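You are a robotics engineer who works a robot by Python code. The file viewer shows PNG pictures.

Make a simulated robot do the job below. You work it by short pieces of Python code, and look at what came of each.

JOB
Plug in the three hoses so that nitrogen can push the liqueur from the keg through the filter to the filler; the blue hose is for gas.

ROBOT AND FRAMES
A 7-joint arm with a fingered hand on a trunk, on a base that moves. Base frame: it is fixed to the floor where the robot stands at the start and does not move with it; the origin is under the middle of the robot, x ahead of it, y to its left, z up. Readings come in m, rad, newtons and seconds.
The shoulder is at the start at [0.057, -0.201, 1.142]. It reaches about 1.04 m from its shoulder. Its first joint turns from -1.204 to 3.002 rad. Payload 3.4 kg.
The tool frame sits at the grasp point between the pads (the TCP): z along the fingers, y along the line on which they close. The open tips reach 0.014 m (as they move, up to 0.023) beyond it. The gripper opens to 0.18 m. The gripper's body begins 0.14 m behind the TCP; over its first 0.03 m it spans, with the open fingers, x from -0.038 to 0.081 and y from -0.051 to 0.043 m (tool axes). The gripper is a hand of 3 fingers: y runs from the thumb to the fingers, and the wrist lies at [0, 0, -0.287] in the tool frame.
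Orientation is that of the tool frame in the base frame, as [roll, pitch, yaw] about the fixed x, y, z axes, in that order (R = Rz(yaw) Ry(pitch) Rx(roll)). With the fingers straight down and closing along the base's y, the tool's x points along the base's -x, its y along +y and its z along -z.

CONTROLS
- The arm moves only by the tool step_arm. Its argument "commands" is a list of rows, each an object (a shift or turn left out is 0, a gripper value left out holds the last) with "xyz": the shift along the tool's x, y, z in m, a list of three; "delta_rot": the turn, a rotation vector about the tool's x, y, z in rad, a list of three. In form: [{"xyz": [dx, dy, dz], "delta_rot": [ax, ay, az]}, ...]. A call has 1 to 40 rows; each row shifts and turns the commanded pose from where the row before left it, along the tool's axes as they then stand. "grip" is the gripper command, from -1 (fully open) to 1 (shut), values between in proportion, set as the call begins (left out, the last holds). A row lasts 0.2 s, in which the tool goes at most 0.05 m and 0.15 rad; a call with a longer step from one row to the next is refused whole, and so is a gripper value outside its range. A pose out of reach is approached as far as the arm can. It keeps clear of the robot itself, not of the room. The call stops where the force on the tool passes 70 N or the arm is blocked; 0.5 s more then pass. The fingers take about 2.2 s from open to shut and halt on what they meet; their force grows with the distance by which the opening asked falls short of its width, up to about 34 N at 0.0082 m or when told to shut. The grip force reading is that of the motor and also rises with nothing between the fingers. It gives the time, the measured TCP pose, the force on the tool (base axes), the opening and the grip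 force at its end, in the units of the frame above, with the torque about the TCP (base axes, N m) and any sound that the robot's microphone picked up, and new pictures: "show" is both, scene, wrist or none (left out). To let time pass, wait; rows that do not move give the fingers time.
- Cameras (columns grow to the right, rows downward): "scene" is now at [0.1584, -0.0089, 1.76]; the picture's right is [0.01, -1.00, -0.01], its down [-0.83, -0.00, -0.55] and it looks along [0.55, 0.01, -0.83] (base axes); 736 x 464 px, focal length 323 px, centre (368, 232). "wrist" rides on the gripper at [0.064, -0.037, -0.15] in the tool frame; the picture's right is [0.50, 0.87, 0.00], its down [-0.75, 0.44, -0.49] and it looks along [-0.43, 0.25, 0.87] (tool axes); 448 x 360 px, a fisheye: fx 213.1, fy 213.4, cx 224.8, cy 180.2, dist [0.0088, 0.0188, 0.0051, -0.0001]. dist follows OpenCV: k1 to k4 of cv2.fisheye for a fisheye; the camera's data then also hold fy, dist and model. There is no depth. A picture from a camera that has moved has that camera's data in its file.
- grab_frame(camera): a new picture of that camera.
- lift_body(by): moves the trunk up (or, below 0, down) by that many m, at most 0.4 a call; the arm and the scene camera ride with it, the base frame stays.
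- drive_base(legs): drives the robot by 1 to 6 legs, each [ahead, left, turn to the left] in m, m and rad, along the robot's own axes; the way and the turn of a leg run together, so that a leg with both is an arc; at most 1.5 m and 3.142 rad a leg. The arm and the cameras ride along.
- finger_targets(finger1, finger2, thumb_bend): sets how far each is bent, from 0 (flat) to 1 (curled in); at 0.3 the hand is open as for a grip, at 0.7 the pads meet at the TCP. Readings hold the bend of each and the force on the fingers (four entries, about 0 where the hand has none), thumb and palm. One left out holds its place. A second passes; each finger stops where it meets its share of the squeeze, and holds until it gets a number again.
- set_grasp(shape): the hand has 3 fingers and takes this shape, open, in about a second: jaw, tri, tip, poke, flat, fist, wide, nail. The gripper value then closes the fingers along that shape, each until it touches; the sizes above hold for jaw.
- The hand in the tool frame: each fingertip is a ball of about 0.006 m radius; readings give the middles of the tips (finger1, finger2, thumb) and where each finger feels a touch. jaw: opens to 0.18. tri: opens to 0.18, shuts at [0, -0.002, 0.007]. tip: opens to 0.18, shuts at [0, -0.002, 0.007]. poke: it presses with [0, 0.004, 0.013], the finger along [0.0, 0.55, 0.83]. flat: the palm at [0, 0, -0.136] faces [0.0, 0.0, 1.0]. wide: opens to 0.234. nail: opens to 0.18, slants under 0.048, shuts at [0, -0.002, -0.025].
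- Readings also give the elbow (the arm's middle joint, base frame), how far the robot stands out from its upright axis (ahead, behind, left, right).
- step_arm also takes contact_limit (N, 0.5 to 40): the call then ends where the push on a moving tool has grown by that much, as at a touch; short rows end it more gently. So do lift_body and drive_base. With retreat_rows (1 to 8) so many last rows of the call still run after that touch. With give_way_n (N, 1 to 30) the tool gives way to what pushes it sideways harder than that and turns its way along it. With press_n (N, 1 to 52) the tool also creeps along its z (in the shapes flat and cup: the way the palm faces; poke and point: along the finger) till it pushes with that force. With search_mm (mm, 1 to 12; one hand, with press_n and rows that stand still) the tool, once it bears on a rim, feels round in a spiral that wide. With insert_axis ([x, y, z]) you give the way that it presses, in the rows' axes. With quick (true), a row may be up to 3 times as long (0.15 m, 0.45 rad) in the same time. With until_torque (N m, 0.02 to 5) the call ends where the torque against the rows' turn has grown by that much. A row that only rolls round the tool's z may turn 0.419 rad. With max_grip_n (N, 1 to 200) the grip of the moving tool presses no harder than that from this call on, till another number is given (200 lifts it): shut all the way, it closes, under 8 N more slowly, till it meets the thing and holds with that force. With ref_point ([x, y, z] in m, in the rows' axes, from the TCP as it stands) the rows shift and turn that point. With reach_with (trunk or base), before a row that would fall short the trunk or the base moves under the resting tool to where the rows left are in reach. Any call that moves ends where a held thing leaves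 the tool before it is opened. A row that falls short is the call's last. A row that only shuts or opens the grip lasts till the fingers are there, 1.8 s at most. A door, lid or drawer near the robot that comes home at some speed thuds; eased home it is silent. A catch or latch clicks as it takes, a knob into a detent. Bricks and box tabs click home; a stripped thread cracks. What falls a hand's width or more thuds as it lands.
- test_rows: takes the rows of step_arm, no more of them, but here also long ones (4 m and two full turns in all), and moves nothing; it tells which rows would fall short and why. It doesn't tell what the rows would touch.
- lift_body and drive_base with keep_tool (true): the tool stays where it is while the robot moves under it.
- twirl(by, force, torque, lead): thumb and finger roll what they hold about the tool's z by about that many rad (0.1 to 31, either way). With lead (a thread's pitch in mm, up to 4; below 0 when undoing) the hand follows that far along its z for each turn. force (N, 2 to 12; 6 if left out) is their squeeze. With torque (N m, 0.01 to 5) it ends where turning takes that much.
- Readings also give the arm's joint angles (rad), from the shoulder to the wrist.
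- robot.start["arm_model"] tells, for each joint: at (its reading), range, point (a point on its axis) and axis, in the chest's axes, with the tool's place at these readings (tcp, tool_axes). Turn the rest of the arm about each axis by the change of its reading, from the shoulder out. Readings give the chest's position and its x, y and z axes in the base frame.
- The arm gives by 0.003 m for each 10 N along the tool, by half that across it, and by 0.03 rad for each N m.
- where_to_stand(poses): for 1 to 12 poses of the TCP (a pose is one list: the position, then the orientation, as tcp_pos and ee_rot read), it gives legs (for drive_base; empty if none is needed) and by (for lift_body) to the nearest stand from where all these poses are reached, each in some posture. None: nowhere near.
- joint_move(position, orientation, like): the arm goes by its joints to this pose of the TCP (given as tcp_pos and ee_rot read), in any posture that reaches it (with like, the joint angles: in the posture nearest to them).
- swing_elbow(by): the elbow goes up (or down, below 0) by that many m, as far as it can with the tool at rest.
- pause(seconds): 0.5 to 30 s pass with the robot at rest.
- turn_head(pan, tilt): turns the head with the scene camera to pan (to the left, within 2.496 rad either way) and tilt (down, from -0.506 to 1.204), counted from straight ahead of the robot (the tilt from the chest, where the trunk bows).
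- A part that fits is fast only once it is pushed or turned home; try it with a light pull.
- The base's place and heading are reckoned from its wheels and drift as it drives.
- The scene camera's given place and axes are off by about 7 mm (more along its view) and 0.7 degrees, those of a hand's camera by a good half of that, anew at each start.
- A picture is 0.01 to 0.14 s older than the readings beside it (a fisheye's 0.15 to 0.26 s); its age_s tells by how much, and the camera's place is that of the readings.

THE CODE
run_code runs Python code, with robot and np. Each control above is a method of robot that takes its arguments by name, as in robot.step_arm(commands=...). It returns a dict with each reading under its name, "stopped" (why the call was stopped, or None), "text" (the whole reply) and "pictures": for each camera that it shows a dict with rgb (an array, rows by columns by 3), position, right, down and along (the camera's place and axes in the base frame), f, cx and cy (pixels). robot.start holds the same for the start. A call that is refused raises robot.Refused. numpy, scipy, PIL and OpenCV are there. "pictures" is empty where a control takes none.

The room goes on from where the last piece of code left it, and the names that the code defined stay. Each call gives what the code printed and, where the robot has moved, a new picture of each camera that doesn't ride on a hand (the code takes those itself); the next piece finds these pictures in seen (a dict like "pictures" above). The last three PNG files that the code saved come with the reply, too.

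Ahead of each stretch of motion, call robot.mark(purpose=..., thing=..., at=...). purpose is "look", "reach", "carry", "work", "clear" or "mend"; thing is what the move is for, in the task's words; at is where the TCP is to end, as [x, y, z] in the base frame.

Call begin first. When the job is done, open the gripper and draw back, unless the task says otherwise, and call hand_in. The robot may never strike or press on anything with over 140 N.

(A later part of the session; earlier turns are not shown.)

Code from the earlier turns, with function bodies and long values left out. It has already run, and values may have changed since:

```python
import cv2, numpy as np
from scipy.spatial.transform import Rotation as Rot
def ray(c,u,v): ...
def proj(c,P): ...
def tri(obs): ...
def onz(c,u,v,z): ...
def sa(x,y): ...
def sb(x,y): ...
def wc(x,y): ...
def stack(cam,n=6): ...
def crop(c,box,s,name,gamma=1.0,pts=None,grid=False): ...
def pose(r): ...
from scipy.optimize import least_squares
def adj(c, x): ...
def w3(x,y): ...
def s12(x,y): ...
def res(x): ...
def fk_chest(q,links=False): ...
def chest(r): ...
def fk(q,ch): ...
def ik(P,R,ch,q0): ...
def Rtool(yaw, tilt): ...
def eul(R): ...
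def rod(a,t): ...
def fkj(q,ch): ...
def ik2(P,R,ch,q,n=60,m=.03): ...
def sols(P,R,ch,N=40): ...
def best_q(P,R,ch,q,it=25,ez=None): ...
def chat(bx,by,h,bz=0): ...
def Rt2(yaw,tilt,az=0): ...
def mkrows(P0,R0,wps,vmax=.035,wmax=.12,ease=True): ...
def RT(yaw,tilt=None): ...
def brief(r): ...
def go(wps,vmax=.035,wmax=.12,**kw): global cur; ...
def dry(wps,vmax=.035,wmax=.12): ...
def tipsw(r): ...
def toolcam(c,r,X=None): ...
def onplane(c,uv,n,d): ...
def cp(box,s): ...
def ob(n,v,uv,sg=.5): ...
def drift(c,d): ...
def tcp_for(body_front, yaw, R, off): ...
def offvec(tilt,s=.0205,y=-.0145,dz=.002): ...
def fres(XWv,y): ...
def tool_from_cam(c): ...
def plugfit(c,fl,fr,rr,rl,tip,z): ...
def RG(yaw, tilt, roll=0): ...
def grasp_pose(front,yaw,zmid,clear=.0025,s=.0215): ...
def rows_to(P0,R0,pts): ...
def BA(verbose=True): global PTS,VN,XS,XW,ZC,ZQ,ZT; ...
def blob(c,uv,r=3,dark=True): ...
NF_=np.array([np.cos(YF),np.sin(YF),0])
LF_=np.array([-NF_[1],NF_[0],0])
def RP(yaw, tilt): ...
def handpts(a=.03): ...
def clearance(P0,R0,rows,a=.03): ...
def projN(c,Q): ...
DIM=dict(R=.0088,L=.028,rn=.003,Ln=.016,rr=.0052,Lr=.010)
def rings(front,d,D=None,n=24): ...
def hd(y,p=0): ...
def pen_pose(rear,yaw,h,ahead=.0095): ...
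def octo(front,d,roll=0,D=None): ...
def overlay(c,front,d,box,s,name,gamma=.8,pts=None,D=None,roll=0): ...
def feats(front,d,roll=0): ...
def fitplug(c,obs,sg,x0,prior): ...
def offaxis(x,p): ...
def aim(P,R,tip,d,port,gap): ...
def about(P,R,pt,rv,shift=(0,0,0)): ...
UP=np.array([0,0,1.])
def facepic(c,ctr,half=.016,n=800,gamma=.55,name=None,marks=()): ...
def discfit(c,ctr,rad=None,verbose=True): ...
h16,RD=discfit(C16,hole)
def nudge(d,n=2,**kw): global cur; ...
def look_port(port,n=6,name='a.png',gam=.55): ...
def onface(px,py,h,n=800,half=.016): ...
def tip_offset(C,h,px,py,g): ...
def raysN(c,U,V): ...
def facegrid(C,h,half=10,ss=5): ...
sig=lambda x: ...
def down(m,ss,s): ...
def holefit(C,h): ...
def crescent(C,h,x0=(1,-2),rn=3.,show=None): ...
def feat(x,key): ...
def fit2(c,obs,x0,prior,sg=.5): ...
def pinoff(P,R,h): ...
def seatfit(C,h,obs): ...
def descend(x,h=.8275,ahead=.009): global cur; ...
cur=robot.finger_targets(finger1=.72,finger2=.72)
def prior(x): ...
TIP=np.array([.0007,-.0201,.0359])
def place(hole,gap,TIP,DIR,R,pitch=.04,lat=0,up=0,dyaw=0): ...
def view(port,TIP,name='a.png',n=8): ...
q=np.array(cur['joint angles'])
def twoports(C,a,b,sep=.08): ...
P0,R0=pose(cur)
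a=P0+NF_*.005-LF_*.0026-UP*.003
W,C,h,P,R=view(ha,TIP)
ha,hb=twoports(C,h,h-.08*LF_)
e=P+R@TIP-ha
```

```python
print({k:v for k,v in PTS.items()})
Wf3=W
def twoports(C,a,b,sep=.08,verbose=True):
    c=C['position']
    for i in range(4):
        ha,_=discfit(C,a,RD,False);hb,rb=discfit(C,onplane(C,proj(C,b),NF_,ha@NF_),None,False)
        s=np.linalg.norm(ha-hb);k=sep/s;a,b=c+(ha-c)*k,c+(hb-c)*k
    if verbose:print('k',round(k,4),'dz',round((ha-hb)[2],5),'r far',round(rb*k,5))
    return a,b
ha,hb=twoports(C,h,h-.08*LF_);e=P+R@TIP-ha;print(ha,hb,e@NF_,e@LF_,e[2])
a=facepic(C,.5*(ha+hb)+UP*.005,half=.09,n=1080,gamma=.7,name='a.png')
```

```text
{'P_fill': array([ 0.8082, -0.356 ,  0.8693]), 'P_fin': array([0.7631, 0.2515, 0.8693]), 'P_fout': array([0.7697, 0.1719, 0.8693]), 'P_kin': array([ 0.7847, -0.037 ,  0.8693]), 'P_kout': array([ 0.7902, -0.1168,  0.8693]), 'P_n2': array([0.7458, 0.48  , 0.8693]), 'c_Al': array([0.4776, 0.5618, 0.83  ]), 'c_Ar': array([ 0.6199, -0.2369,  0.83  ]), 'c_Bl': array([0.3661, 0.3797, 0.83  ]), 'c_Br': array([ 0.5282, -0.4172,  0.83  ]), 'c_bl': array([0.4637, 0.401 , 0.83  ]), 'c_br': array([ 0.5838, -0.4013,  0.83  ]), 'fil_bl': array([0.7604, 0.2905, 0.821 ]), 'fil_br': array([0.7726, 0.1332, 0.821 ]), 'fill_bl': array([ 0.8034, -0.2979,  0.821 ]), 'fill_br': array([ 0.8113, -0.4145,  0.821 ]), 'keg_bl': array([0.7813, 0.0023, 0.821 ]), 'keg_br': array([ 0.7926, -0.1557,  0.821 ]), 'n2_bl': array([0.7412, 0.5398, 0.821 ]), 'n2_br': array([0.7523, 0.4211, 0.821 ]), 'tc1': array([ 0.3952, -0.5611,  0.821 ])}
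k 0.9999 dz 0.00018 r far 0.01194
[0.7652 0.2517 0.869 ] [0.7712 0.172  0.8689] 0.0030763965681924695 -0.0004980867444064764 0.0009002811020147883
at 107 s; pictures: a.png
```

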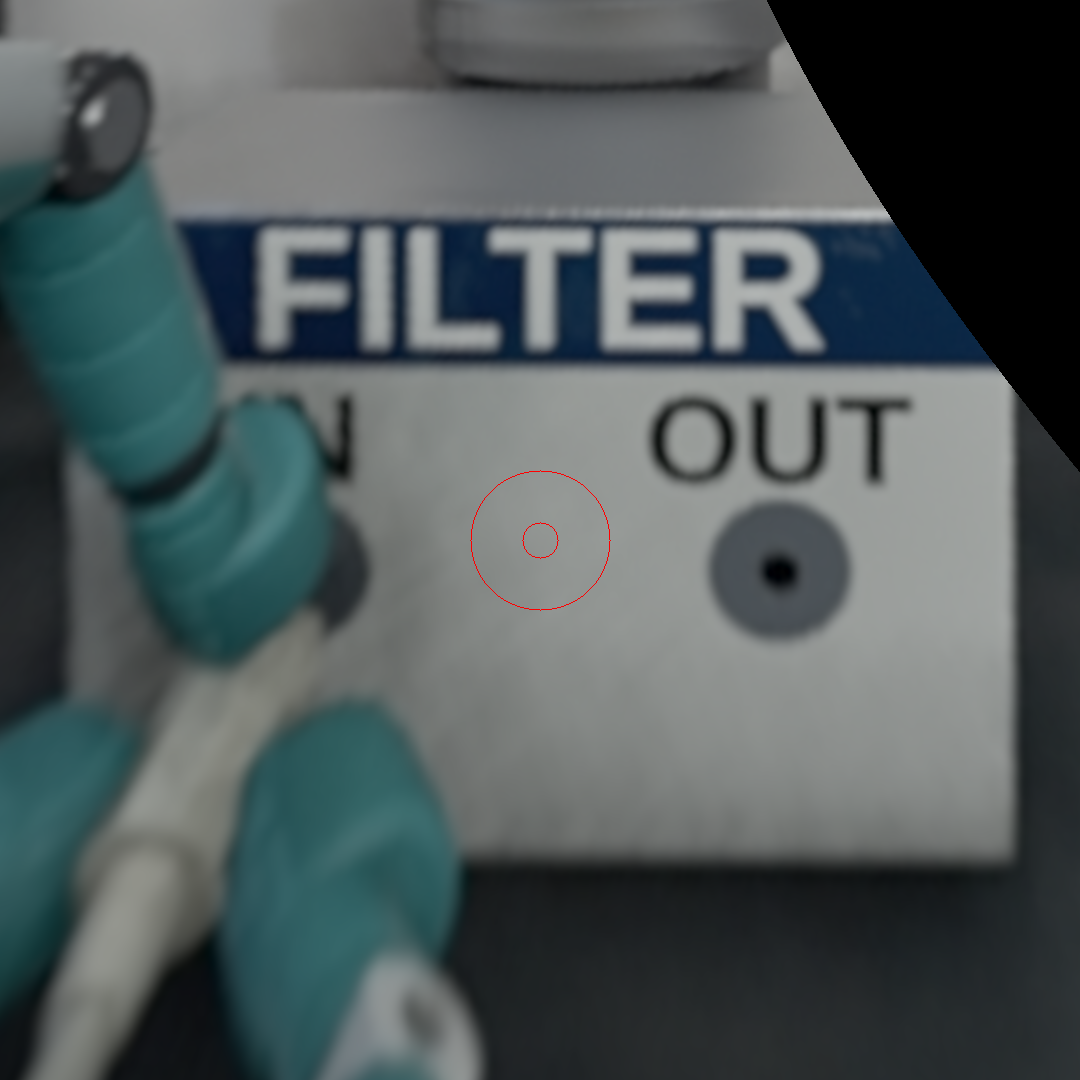

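```python
P0,R0=pose(cur)
robot.mark(purpose='work',thing='white hose plug into filter IN',at=[float(a) for a in P0+NF_*.014])
nudge(NF_*.006,3,contact_limit=6);brief(cur);print(cur['touch'],cur.get('heard'))
W,C,h,P,R=view(ha,TIP)
ha,hb=twoports(C,h,h-.08*LF_);e=P+R@TIP-ha;print(ha,e@NF_,e@LF_,e[2])
```

```text
stopped None
t 107.7
tcp_pos [0.7302, 0.2492, 0.8742]
ee_rot [-2.233, 0.001, -1.476]
force [-5.9, -0.4, 1.0]
torque [-0.03, 0.01, -0.02]
finger_gap 0.0065
gripper_force 11.8
bend [0.68, 0.68, 0.67]
finger forces [11.5, 11.3, 0.0, 0.0, 0.8, 0.0]
fingertips [[0.0124, 0.0028, 0.0081], [-0.0119, 0.0015, 0.0085], [-0.0005, -0.0156, 0.0086]]
joint angles [1.215, 0.756, -1.098, 2.068, -2.716, 1.614, 1.257]
elbow [0.4862, -0.1294, 1.0192]
touch [[0.0074, 0.0018, 0.0078], [-0.0093, 0.0022, 0.0088], [-0.0001, -0.0115, 0.012]]
joints allow a turn about the tool's z of [1.92, -5.236]
[[0.0074, 0.0018, 0.0078], [-0.0093, 0.0022, 0.0088], [-0.0001, -0.0115, 0.012]] None
disc [0.7652 0.252  0.8693] r 0.01178 n 22 rms mm 0.12
tip off: along 4.9 left -0.2 up -0.8 mm
in picture: left -2.4 up 3.7
k 1.0001 dz 0.00021 r far 0.01195
[0.766  0.2524 0.8685] 0.004051181838519449 -0.0005258303303332162 3.571214608522055e-05
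at 108 s; pictures: scene, a.png
```

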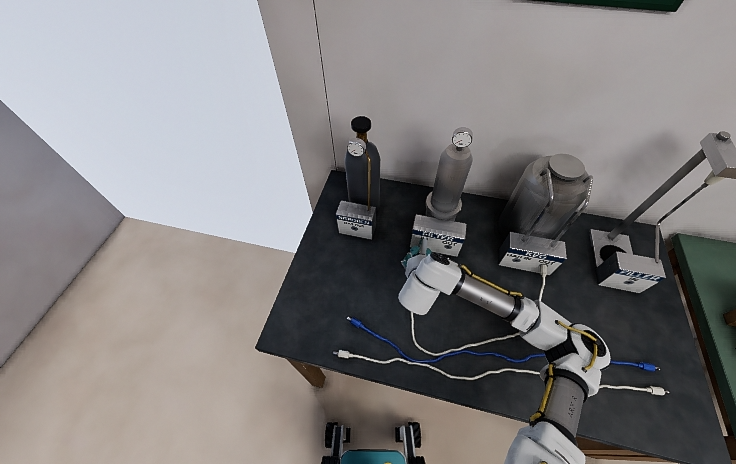

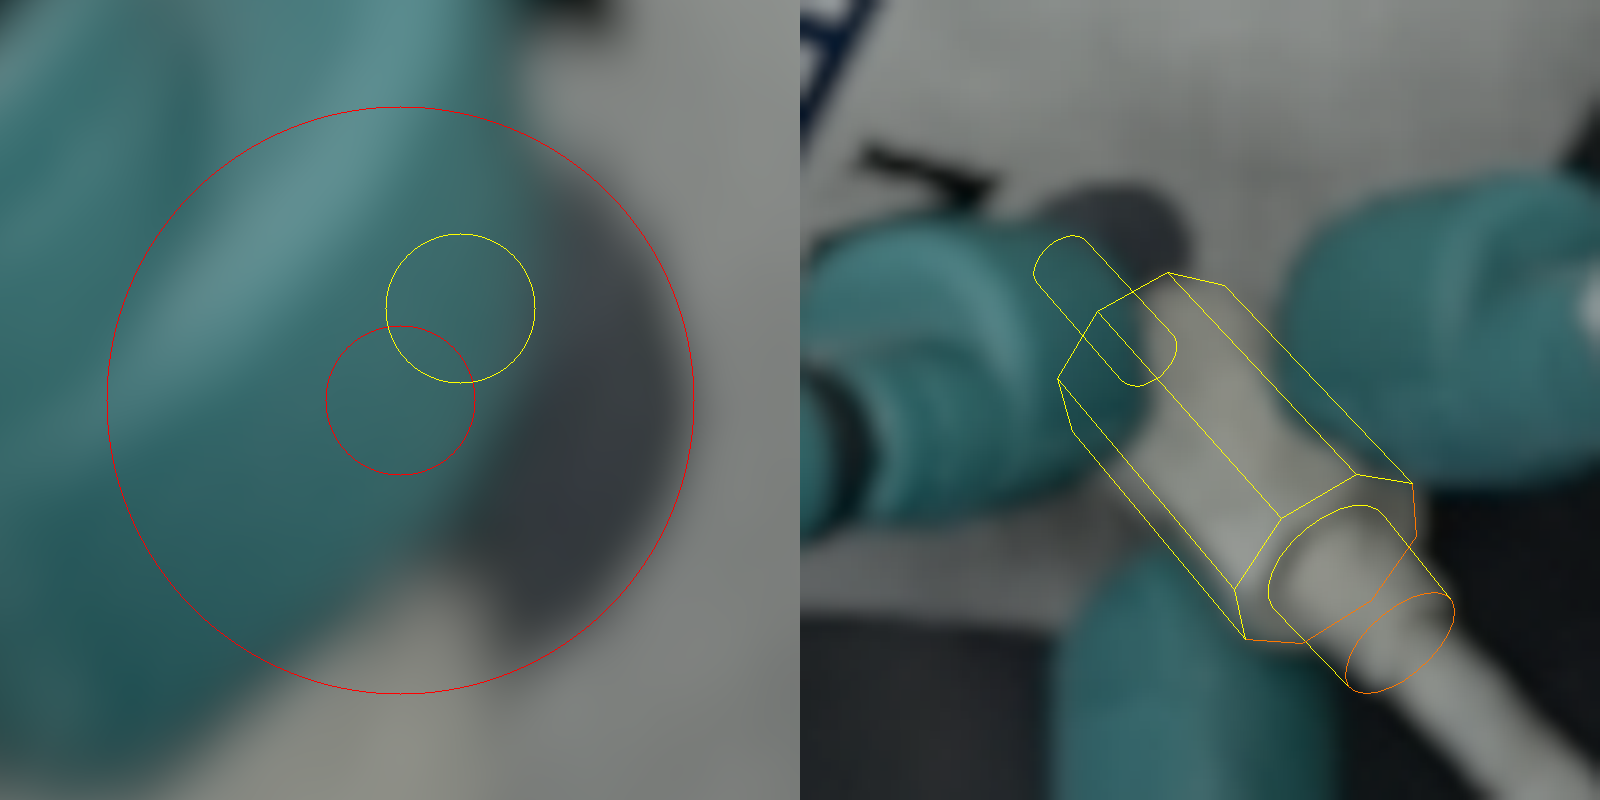

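```python
Wf4=W
robot.mark(purpose='look',thing='nipple at filter IN',at=[float(a) for a in pose(cur)[0]-NF_*.0025])
nudge(-NF_*.0025,1);print(cur['force'])
cur=robot.finger_targets(thumb_bend=.60);brief(cur)
W,C,h,P,R=view(ha,TIP);Wf5=W
ha,hb=twoports(C,h,h-.08*LF_);e=P+R@TIP-ha;print(ha,e@NF_,e@LF_,e[2])
```

```text
[-3.8, 0.8, 0.1]
stopped None
t 109.0
tcp_pos [0.73, 0.2487, 0.8744]
ee_rot [-2.233, 0.001, -1.476]
force [-3.0, 0.1, 0.1]
torque [0.02, 0.01, 0.02]
finger_gap 0.0216
gripper_force 11.1
bend [0.68, 0.68, 0.59]
finger forces [11.0, 11.4, 0.0, 0.0, 0.1, 0.0]
fingertips [[0.0124, 0.0028, 0.0081], [-0.0119, 0.0015, 0.0085], [0.0003, -0.0325, 0.008]]
joint angles [1.215, 0.759, -1.098, 2.072, -2.716, 1.614, 1.257]
elbow [0.4874, -0.1308, 1.014]
mean force [-2.53, 0.49, 0.21]
touch [[0.0084, 0.0009, 0.0082], [-0.0087, 0.0011, 0.0078], None]
disc [0.766  0.252  0.8687] r 0.01179 n 41 rms mm 0.19
tip off: along 3.9 left -1.0 up 1.1 mm
in picture: left -2.8 up 4.6
k 1.0 dz 0.0004 r far 0.01193
[0.765  0.2515 0.8696] 0.0049070895291817304 -0.0006020872746942621 0.00019024523081390132
at 109 s; pictures: scene, a.png
```

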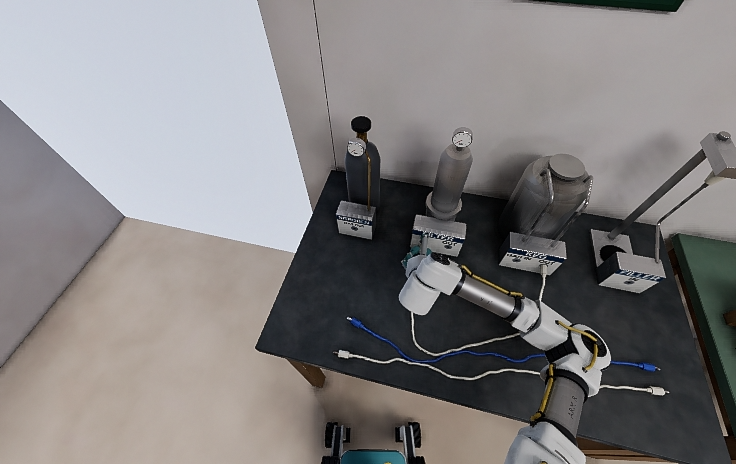

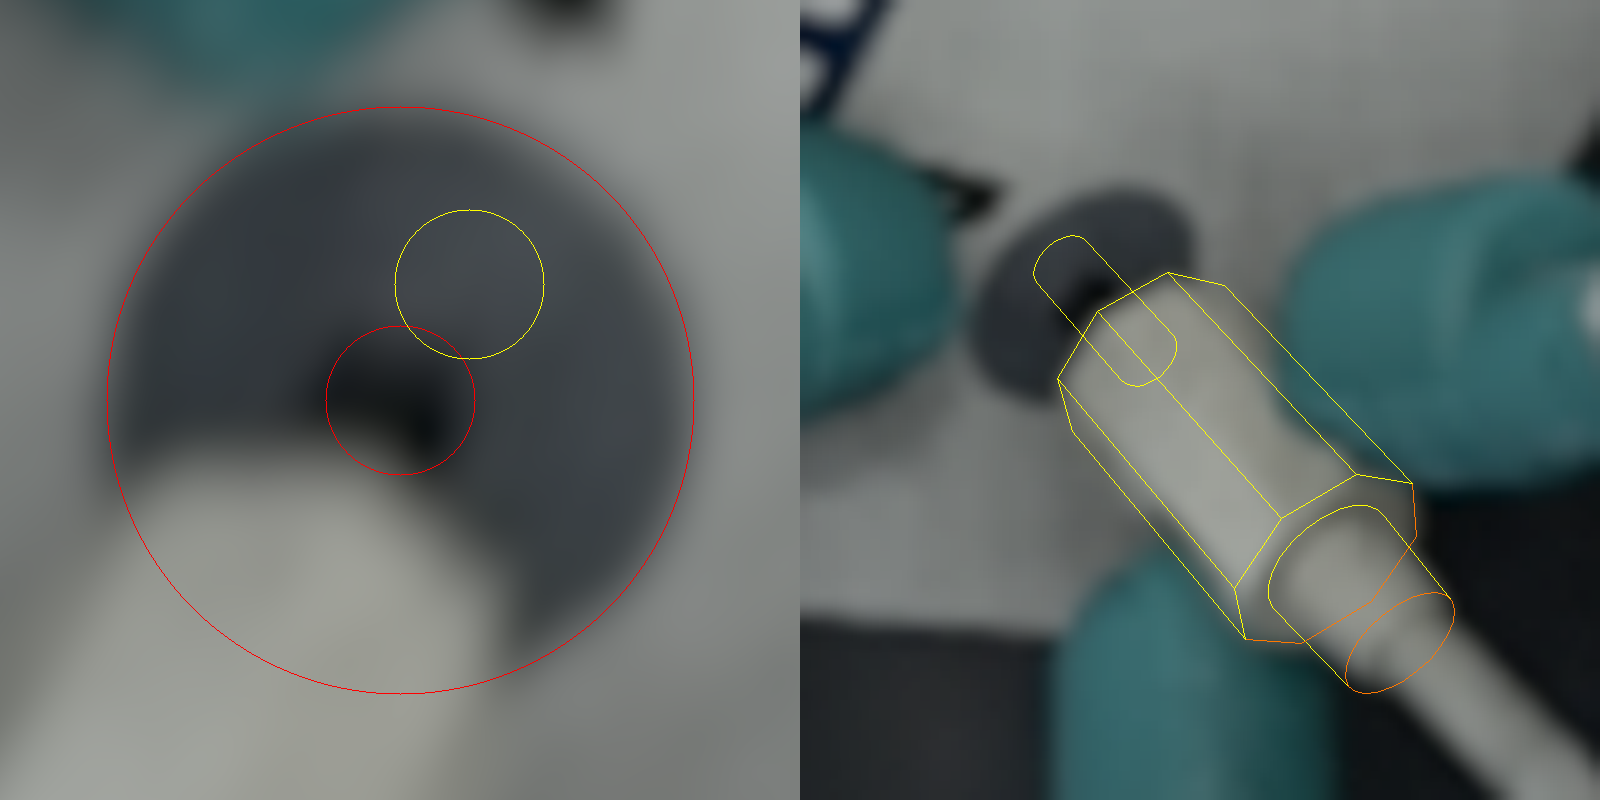

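```python
P0,R0=pose(cur)
robot.mark(purpose='work',thing='white hose plug into filter IN',at=[float(a) for a in P0+NF_*.012])
nudge(NF_*.014,7,contact_limit=11);brief(cur);print(cur['touch'],cur.get('heard'))
W,C,h,P,R=view(ha,TIP)
ha,hb=twoports(C,h,h-.08*LF_);e=P+R@TIP-ha;print(ha,e@NF_,e@LF_,e[2])
```

```text
stopped stopped in row 7: the force on the tool changed by as much as was asked; the commanded pose now lies on the row's line, as far along as the tool got
t 110.9
tcp_pos [0.7308, 0.2491, 0.8736]
ee_rot [-2.236, -0.001, -1.472]
force [-7.4, -0.2, -1.6]
torque [0.0, -0.07, 0.01]
finger_gap 0.0196
gripper_force 14.5
bend [0.68, 0.68, 0.59]
finger forces [10.4, 10.8, 0.1, 0.1, 7.0, 0.0]
fingertips [[0.0121, 0.0006, 0.0082], [-0.0121, 0.0003, 0.0079], [0.0003, -0.0325, 0.008]]
joint angles [1.211, 0.756, -1.094, 2.059, -2.714, 1.606, 1.25]
elbow [0.4896, -0.1271, 1.0152]
touch [[0.0095, 0.0013, 0.0081], [-0.0076, 0.0, 0.0084], [0.0041, -0.0344, 0.0156]]
joints allow a turn about the tool's z of [1.92, -5.236]
stopped in row 7 the force on the tool changed by as much as was asked; the commanded pose now lies on the row's line, as far along as the tool got
[[0.0095, 0.0013, 0.0081], [-0.0076, 0.0, 0.0084], [0.0041, -0.0344, 0.0156]] None
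disc [0.765  0.2525 0.8687] r 0.01179 n 29 rms mm 0.21
tip off: along 7.0 left 0.3 up -0.7 mm
in picture: left -2.9 up 5.6
k 1.0 dz 0.0003 r far 0.01194
[0.7646 0.2523 0.869 ] 0.007313898468699016 0.00041194633982480973 -0.001019128495971633
at 111 s; pictures: scene, a.png
```

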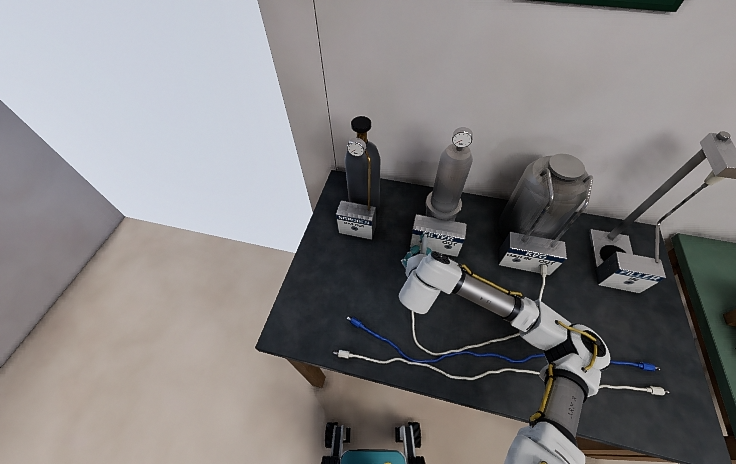

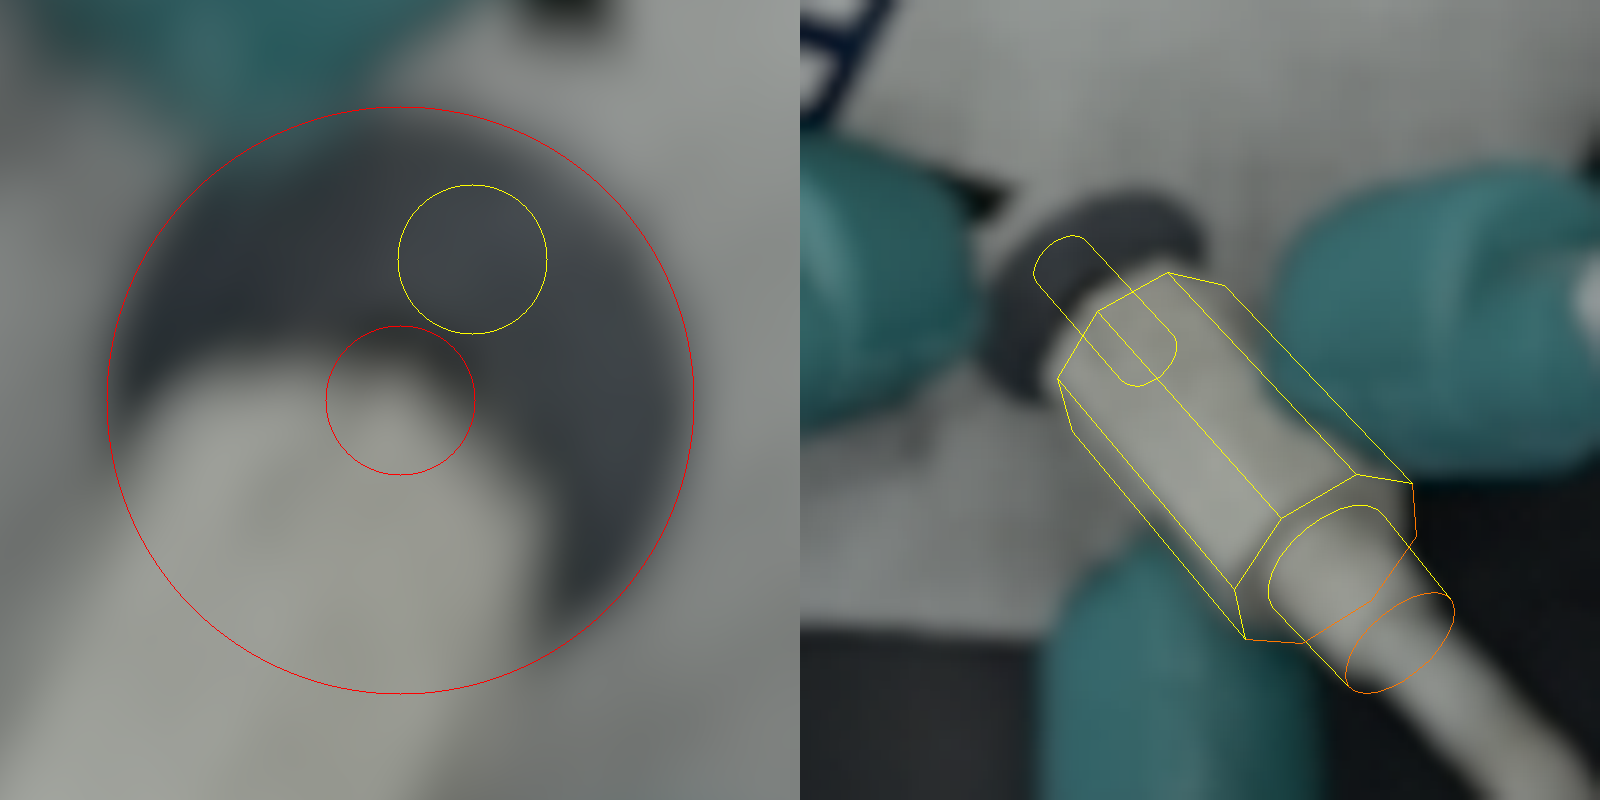

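```python
cur=robot.finger_targets(thumb_bend=.663);print(cur['force'],cur['finger forces'],cur.get('heard'))
nudge(NF_*.012,6,contact_limit=11);brief(cur);print(cur['touch'],cur.get('heard'))
W,C,h,P,R=view(ha,TIP)
```

```text
[-4.4, -0.4, 2.2] [11.3, 11.7, 0.1, 0.0, 3.8, 0.0] None
stopped stopped in row 6: the force on the tool changed by as much as was asked; the commanded pose now lies on the row's line, as far along as the tool got
t 113.7
tcp_pos [0.7347, 0.2492, 0.8778]
ee_rot [-2.234, 0.001, -1.469]
force [-3.6, -0.2, 3.1]
torque [0.01, 0.01, -0.02]
finger_gap 0.0056
gripper_force 12.5
bend [0.67, 0.67, 0.68]
finger forces [10.7, 11.1, 0.0, 0.0, 4.3, 0.1]
fingertips [[0.0122, 0.0037, 0.0076], [-0.0123, 0.0033, 0.0073], [0.0001, -0.0118, 0.0081]]
joint angles [1.215, 0.756, -1.089, 2.049, -2.71, 1.599, 1.241]
elbow [0.4865, -0.1259, 1.0168]
touch [[0.0091, 0.0046, 0.0088], [-0.0074, 0.003, 0.0082], [0.0002, -0.0087, 0.0105]]
joints allow a turn about the tool's z of [1.92, -5.236]
stopped in row 6 the force on the tool changed by as much as was asked; the commanded pose now lies on the row's line, as far along as the tool got
[[0.0091, 0.0046, 0.0088], [-0.0074, 0.003, 0.0082], [0.0002, -0.0087, 0.0105]] None
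disc [0.7645 0.2533 0.8694] r 0.01178 n 18 rms mm 0.07
tip off: along 11.7 left 0.6 up 2.3 mm
in picture: left -4.7 up 12.8
at 114 s; pictures: scene, a.png
```

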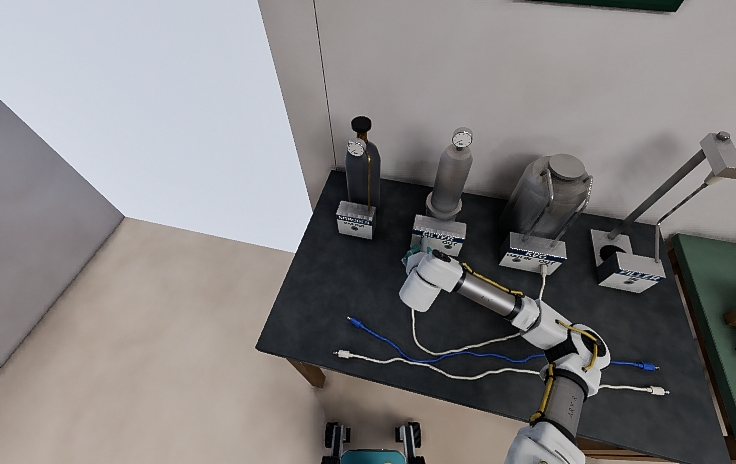

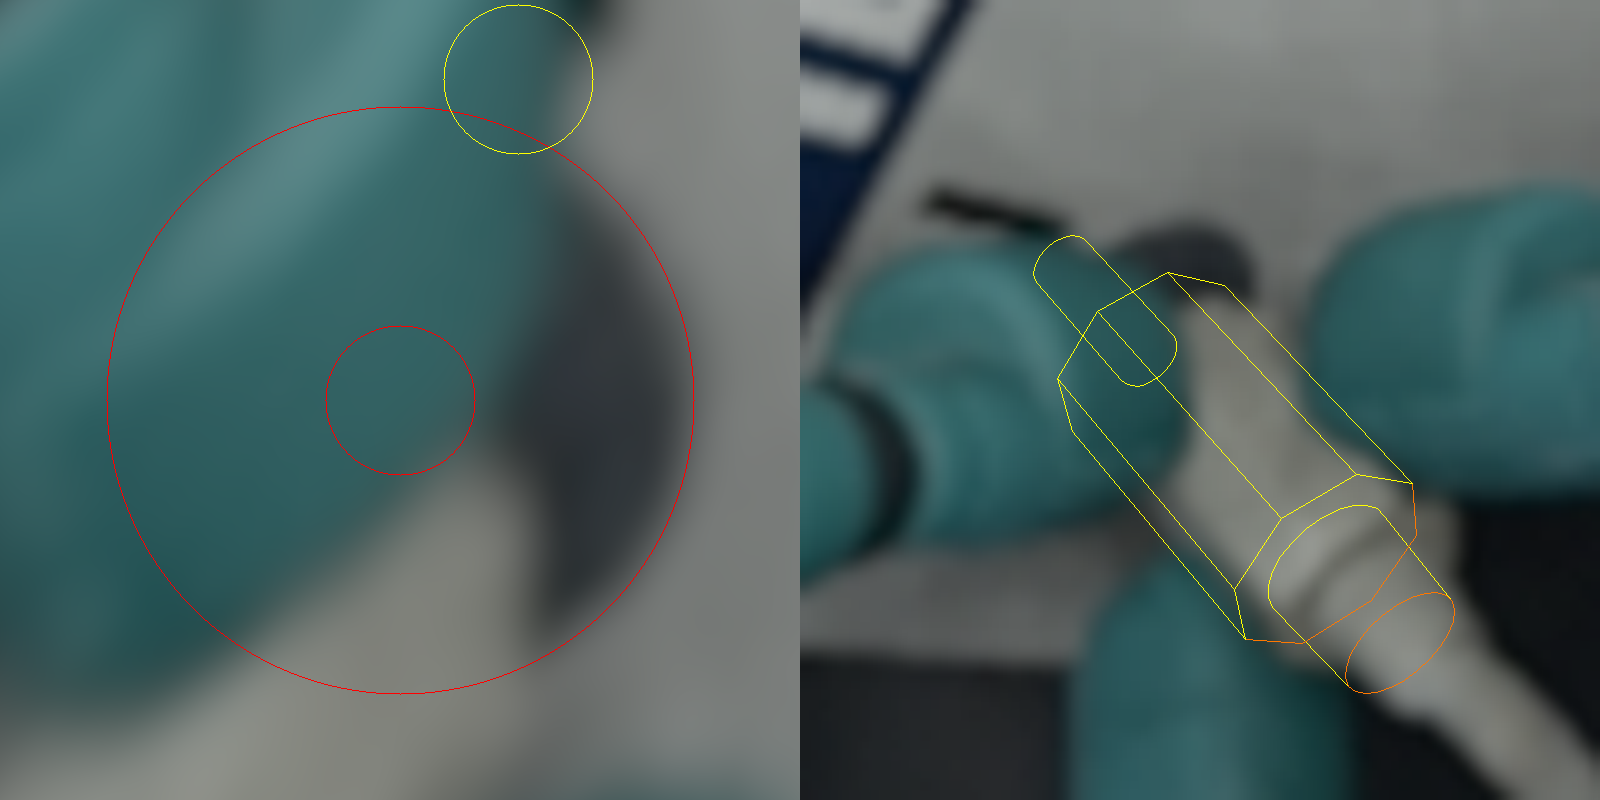

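```python
ha,hb=twoports(C,h,h-.08*LF_)
kk=cp((180,108,260,188),10)
def gapfit(C,h,uv):
    s=least_squares(lambda g:proj(C,h-NF_*(g[0]+DIM['L']))-np.array(uv),[.005],x_scale=.001);print('gap',s.x,'res px',s.fun);return s.x[0]
g=gapfit(C,ha,kk(568,598))
overlay(C,ha-NF_*g,NF_,np.array((180,108,260,188)),10,'a.png',.7)
tgt=ha-NF_*(g+.028+.009)-UP*.0005
dP=tgt-(P+R@np.array([0,.002,.008]));print(dP@NF_,dP@LF_,dP[2])
```

```text
k 1.0 dz 0.00042 r far 0.01193
gap [0.0084] res px [ 0.2271 -0.1925]
-0.02137672613889316 -0.00040721184854097055 -0.0026142587854909305
at 114 s; pictures: a.png
```

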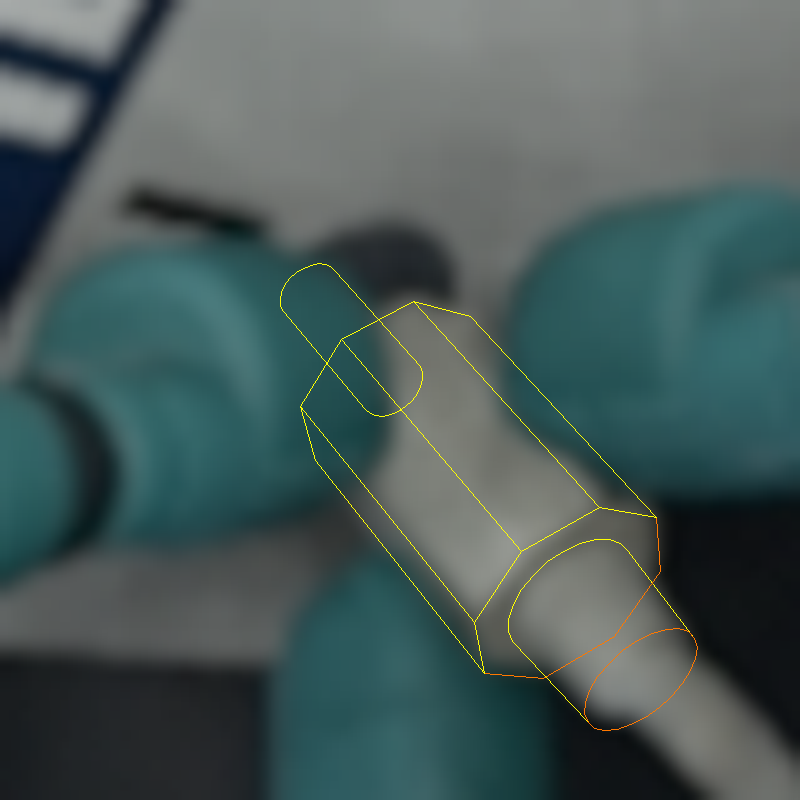

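```python
cur=robot.finger_targets(thumb_bend=.652);brief(cur);print(cur['touch'])
def fF(r):
    f=np.array(r.get('mean force') or r['force']);return np.round([f@NF_,f@LF_,f[2]],2)
print(fF(cur))
W,C,h,P,R=view(ha,TIP);ha,hb=twoports(C,h,h-.08*LF_);print(pinoff(P,R,ha))
```

```text
stopped None
t 114.6
tcp_pos [0.7362, 0.25, 0.8756]
ee_rot [-2.235, 0.0, -1.47]
force [-4.3, 0.9, 2.3]
torque [-0.01, 0.03, 0.04]
finger_gap 0.0108
gripper_force 11.1
bend [0.67, 0.68, 0.65]
finger forces [10.4, 11.4, 0.1, 0.0, 0.1, 0.0]
fingertips [[0.012, 0.0025, 0.0077], [-0.0116, 0.002, 0.0083], [-0.0002, -0.0203, 0.008]]
joint angles [1.213, 0.757, -1.089, 2.053, -2.71, 1.597, 1.241]
elbow [0.4881, -0.1302, 1.0151]
mean force [-4.04, 0.49, 2.38]
touch [[0.0076, 0.0031, 0.0082], [-0.0091, 0.0021, 0.0077], None]
[[0.0076, 0.0031, 0.0082], [-0.0091, 0.0021, 0.0077], None]
[-3.99  0.79  2.38]
disc [0.7647 0.253  0.8686] r 0.01178 n 24 rms mm 0.31
tip off: along 10.3 left -0.3 up 1.4 mm
in picture: left -5.0 up 10.8
k 0.9998 dz 0.00047 r far 0.01196
[-0.0249 -0.0005  0.0005]
at 115 s; pictures: scene, a.png
```

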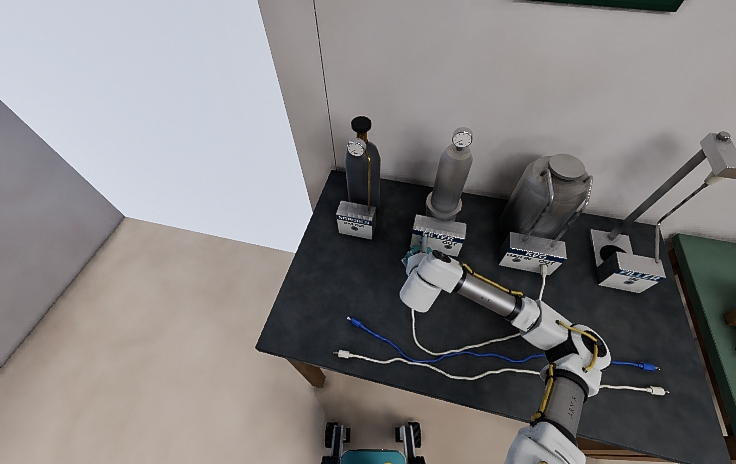

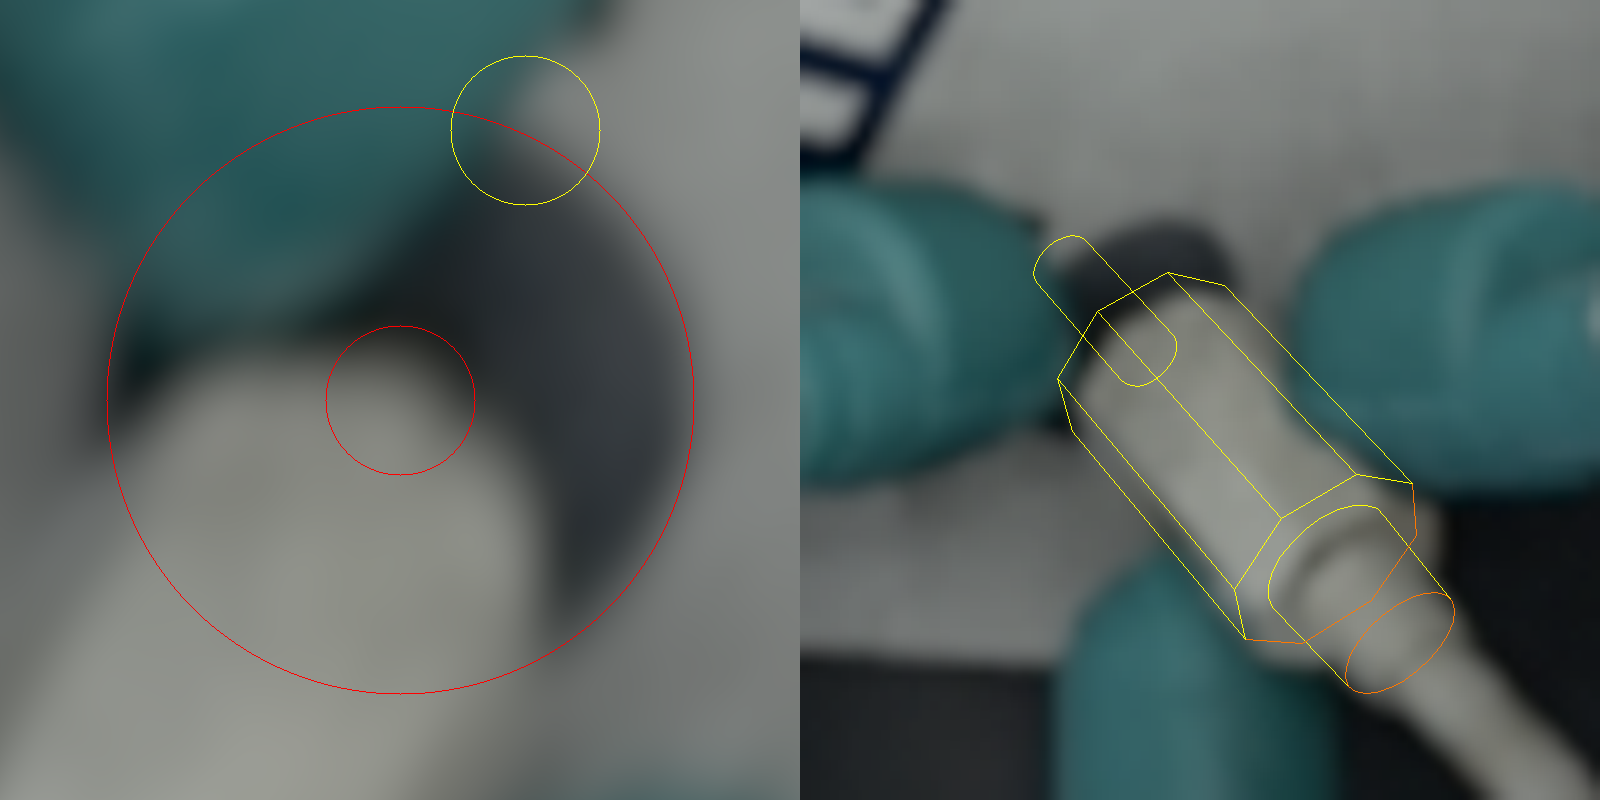

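```python
def step(a,l=0,u=0,n=2,still=2,**kw):
    global cur
    R=pose(cur)[1];d=NF_*a+LF_*l+UP*u
    cur=robot.step_arm(commands=[{'xyz':[float(v) for v in R.T@d/n]}]*n+[{'xyz':[0,0,0]}]*still,**kw)
    print(cur['stopped'],'F',fF(cur),'fing',cur['finger forces'],'heard',cur.get('heard'))
step(.002,.0005,.0028)
W,C,h,P,R=view(ha,TIP);ha,hb=twoports(C,h,h-.08*LF_);print(pinoff(P,R,ha))
```

```text
None F [-6.66  0.57  0.2 ] fing [11.0, 11.2, 0.1, 0.1, 0.1, 0.1] heard None
disc [0.7643 0.2509 0.8707] r 0.01178 n 20 rms mm 0.07
tip off: along 13.5 left 1.1 up 0.3 mm
in picture: left -5.1 up 12.7
k 1.0 dz 0.00019 r far 0.01195
[-0.0241  0.0002  0.0009]
at 115 s; pictures: scene, a.png
```

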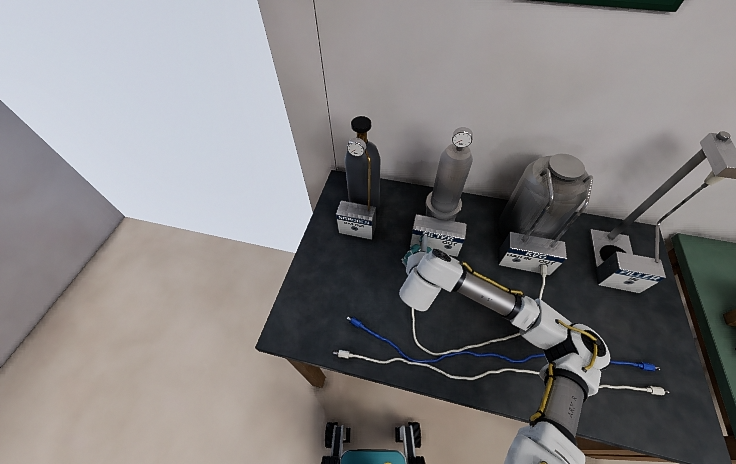

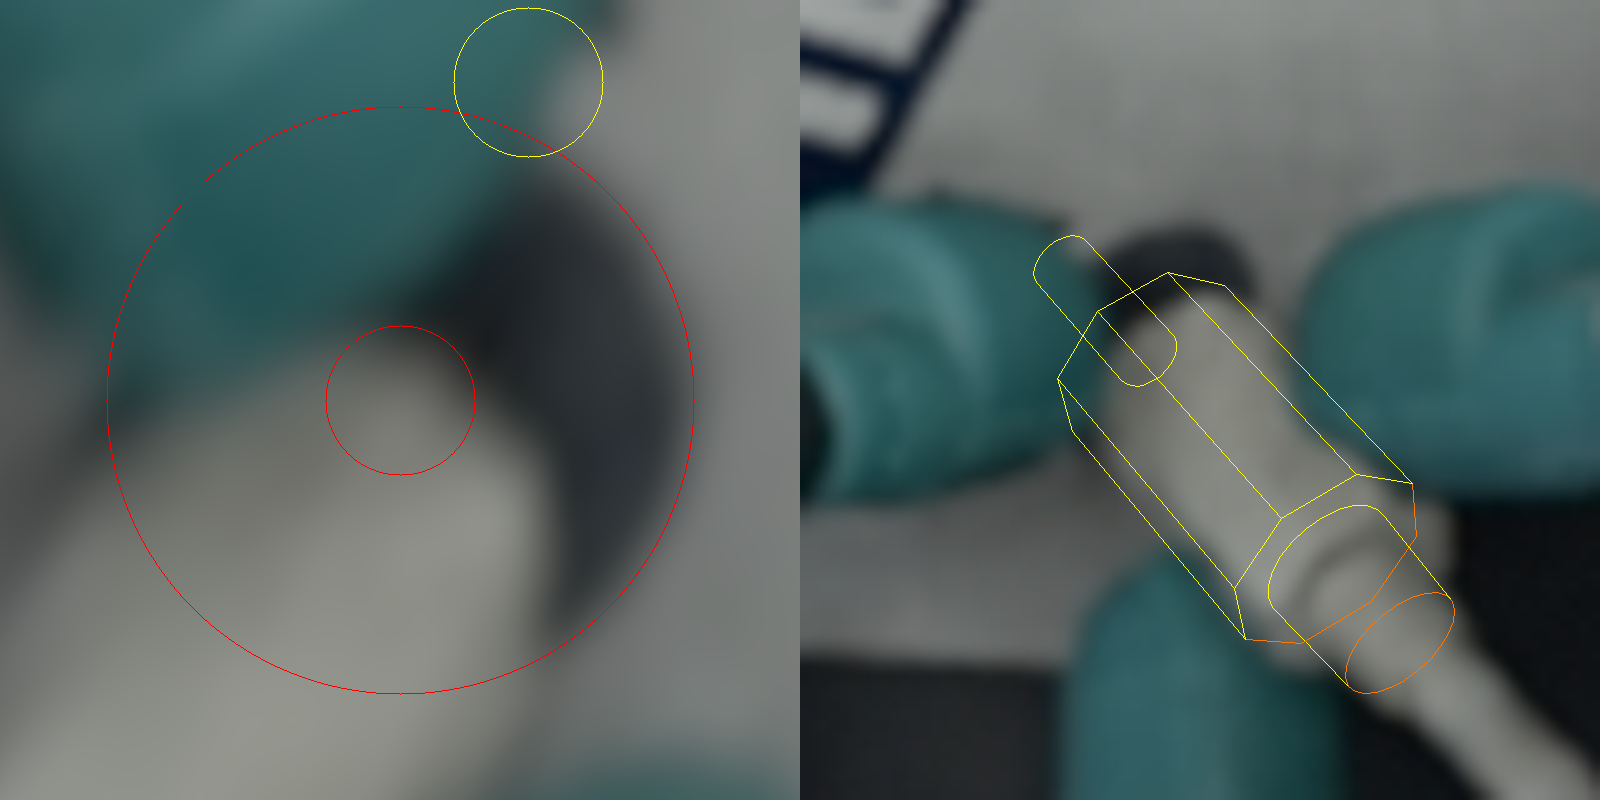

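```python
g=gapfit(C,ha,kk(562,592))
tgt=ha-NF_*(g+.028+.009)-UP*.001
dP=tgt-(P+R@np.array([0,.002,.008]));print(dP@NF_,dP@LF_,dP[2])
dP=dP-NF_*.003
Rc=pose(cur)[1];rw=lambda d:{'xyz':[float(v) for v in Rc.T@d]}
d1=-NF_*.004
cur=robot.step_arm(commands=[rw(d1),rw(0*d1),rw((dP-d1)/2),rw((dP-d1)/2)],grip=.70);brief(cur)
W,C,h,P,R=view(ha,TIP);ha,hb=twoports(C,h,h-.08*LF_);print(pinoff(P,R,ha))
e=P+R@np.array([0,.002,.008])-ha;print('pinch point',e@NF_,e@LF_,e[2])
overlay(C,ha-NF_*g,NF_,np.array((180,100,260,180)),10,'a.png',.7);
```

```text
gap [0.0075] res px [ 0.107  -0.0912]
-0.02056668434219213 -0.0002258829348759037 -0.003015310987256048
stopped None
t 116.8
tcp_pos [0.7157, 0.2494, 0.8748]
ee_rot [-2.23, 0.001, -1.471]
force [1.0, 0.0, -0.7]
torque [0.02, 0.0, -0.01]
finger_gap 0.0281
gripper_force 0.0
bend [0.64, 0.64, 0.63]
finger forces [0.1, 0.1, 0.0, 0.0, 0.1, 0.1]
fingertips [[0.0176, 0.0098, 0.0075], [-0.0179, 0.0101, 0.0065], [0.0008, -0.0198, 0.0065]]
joint angles [1.197, 0.763, -1.093, 2.115, -2.728, 1.642, 1.272]
elbow [0.4869, -0.1297, 1.012]
joints allow a turn about the tool's z of [1.92, -5.236]
disc [0.7658 0.2548 0.8675] r 0.01178 n 22 rms mm 0.09
tip off: along -10.1 left -0.8 up 1.7 mm
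in picture: left 3.9 up -7.4
k 1.0001 dz 0.00024 r far 0.01192
[-0.0496 -0.0003 -0.0058]
pinch point -0.0439608259242536 -0.0003084041446081913 -0.00013878599051342366
at 117 s; pictures: scene, a.png
```

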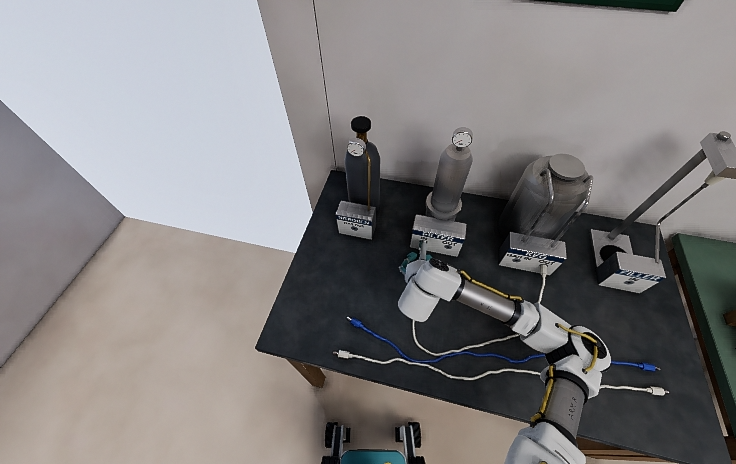

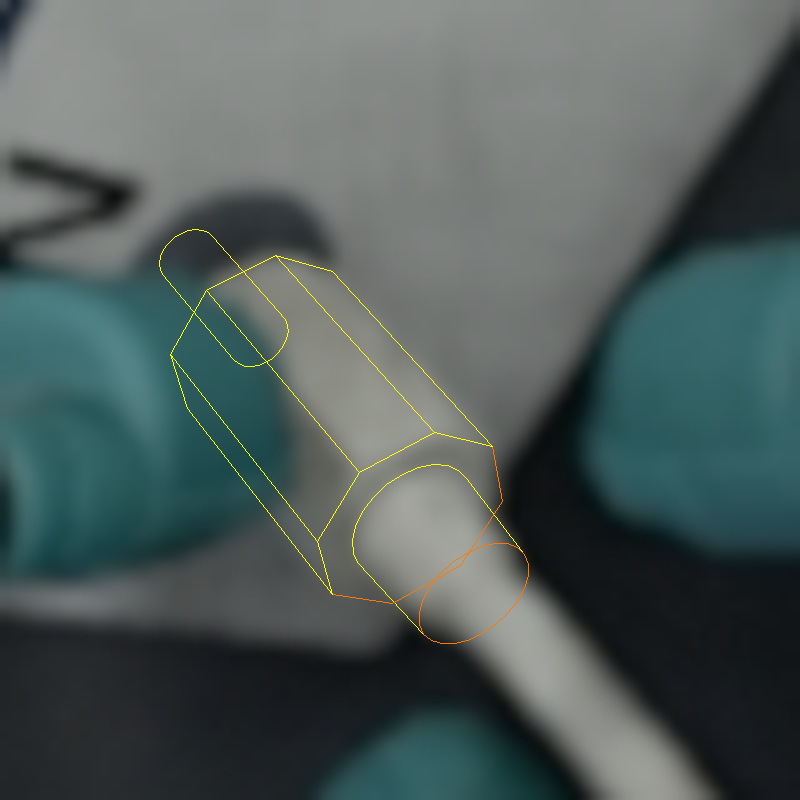

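```python
cur=robot.finger_targets(finger1=.705,finger2=.705);print(fF(cur),cur['finger forces'],cur['fingertips'],cur['touch'],cur.get('heard'))
W,C,h,P,R=view(ha,TIP);print(pinoff(P,R,h))
overlay(C,h-NF_*g,NF_,np.array((180,100,260,180)),10,'a.png',.7);
```

```text
Traceback (most recent call last):
  File "code93", line 1, in <module>
    cur=robot.finger_targets(finger1=.705,finger2=.705);print(fF(cur),cur['finger forces'],cur['fingertips'],cur['touch'],cur.get('heard'))
                                                                                                             ~~~^^^^^^^^^
KeyError: 'touch'
at 118 s; pictures: scene
```

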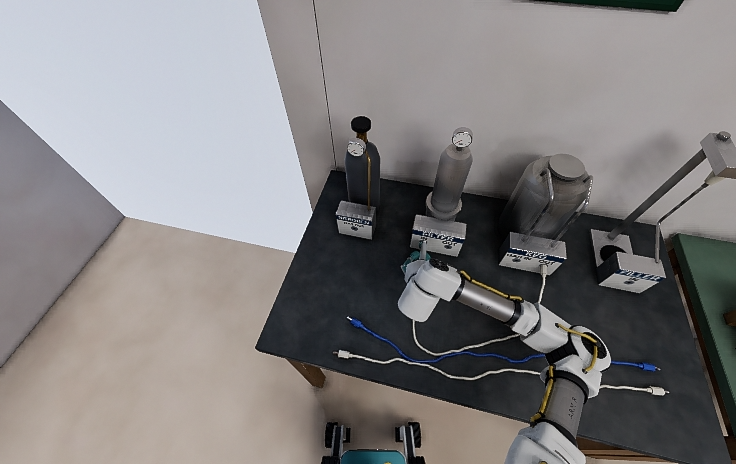

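```python
print(cur['text'])
W,C,h,P,R=view(ha,TIP);print(pinoff(P,R,h))
overlay(C,h-NF_*g,NF_,np.array((180,100,260,180)),10,'a.png',.7,pts=[proj(C,t) for t in tipsw(cur)]);
```

```text
t: 117.8
tcp_pos: [0.7153, 0.2496, 0.8745]
ee_rot: [-2.23, 0.001, -1.471]
force: [-1.3, -0.4, -0.2]
mean force: [-0.81, -0.04, 0.04]
torque: [0.01, 0.03, -0.01]
finger_gap: 0.0107
gripper_force: 0.1
shape: fingers
bend: [0.69, 0.68, 0.64]
finger forces: [0.1, 0.0, 0.0, 0.0, 0.0, 0.0]
fingertips: [[0.0086, 0.0045, 0.0079], [-0.008, 0.0036, 0.008], [0.0008, -0.0198, 0.0065]]
joint angles: [1.197, 0.761, -1.093, 2.115, -2.726, 1.642, 1.272]
elbow: [0.4869, -0.1297, 1.012]
trunk travel left (down, up): [-0.25, 0.292]
robot x, y, heading: [0.0369, 0.1919, 0.309]
stands out: [0.688, 0.268, 0.263, 0.53]
chest position: [0.0772, 0.2033, 1.1431]
chest axes: [[0.9446, 0.3027, -0.1267], [-0.3047, 0.9524, 0.0039], [0.1219, 0.0349, 0.9919]]
head pan, tilt: [0.007, 0.981]
disc [0.7641 0.2538 0.8701] r 0.01178 n 24 rms mm 0.1
tip off: along -8.7 left 0.3 up -1.2 mm
in picture: left 4.3 up -9.0
[-0.0456 -0.0002 -0.0032]
at 118 s; pictures: a.png
```

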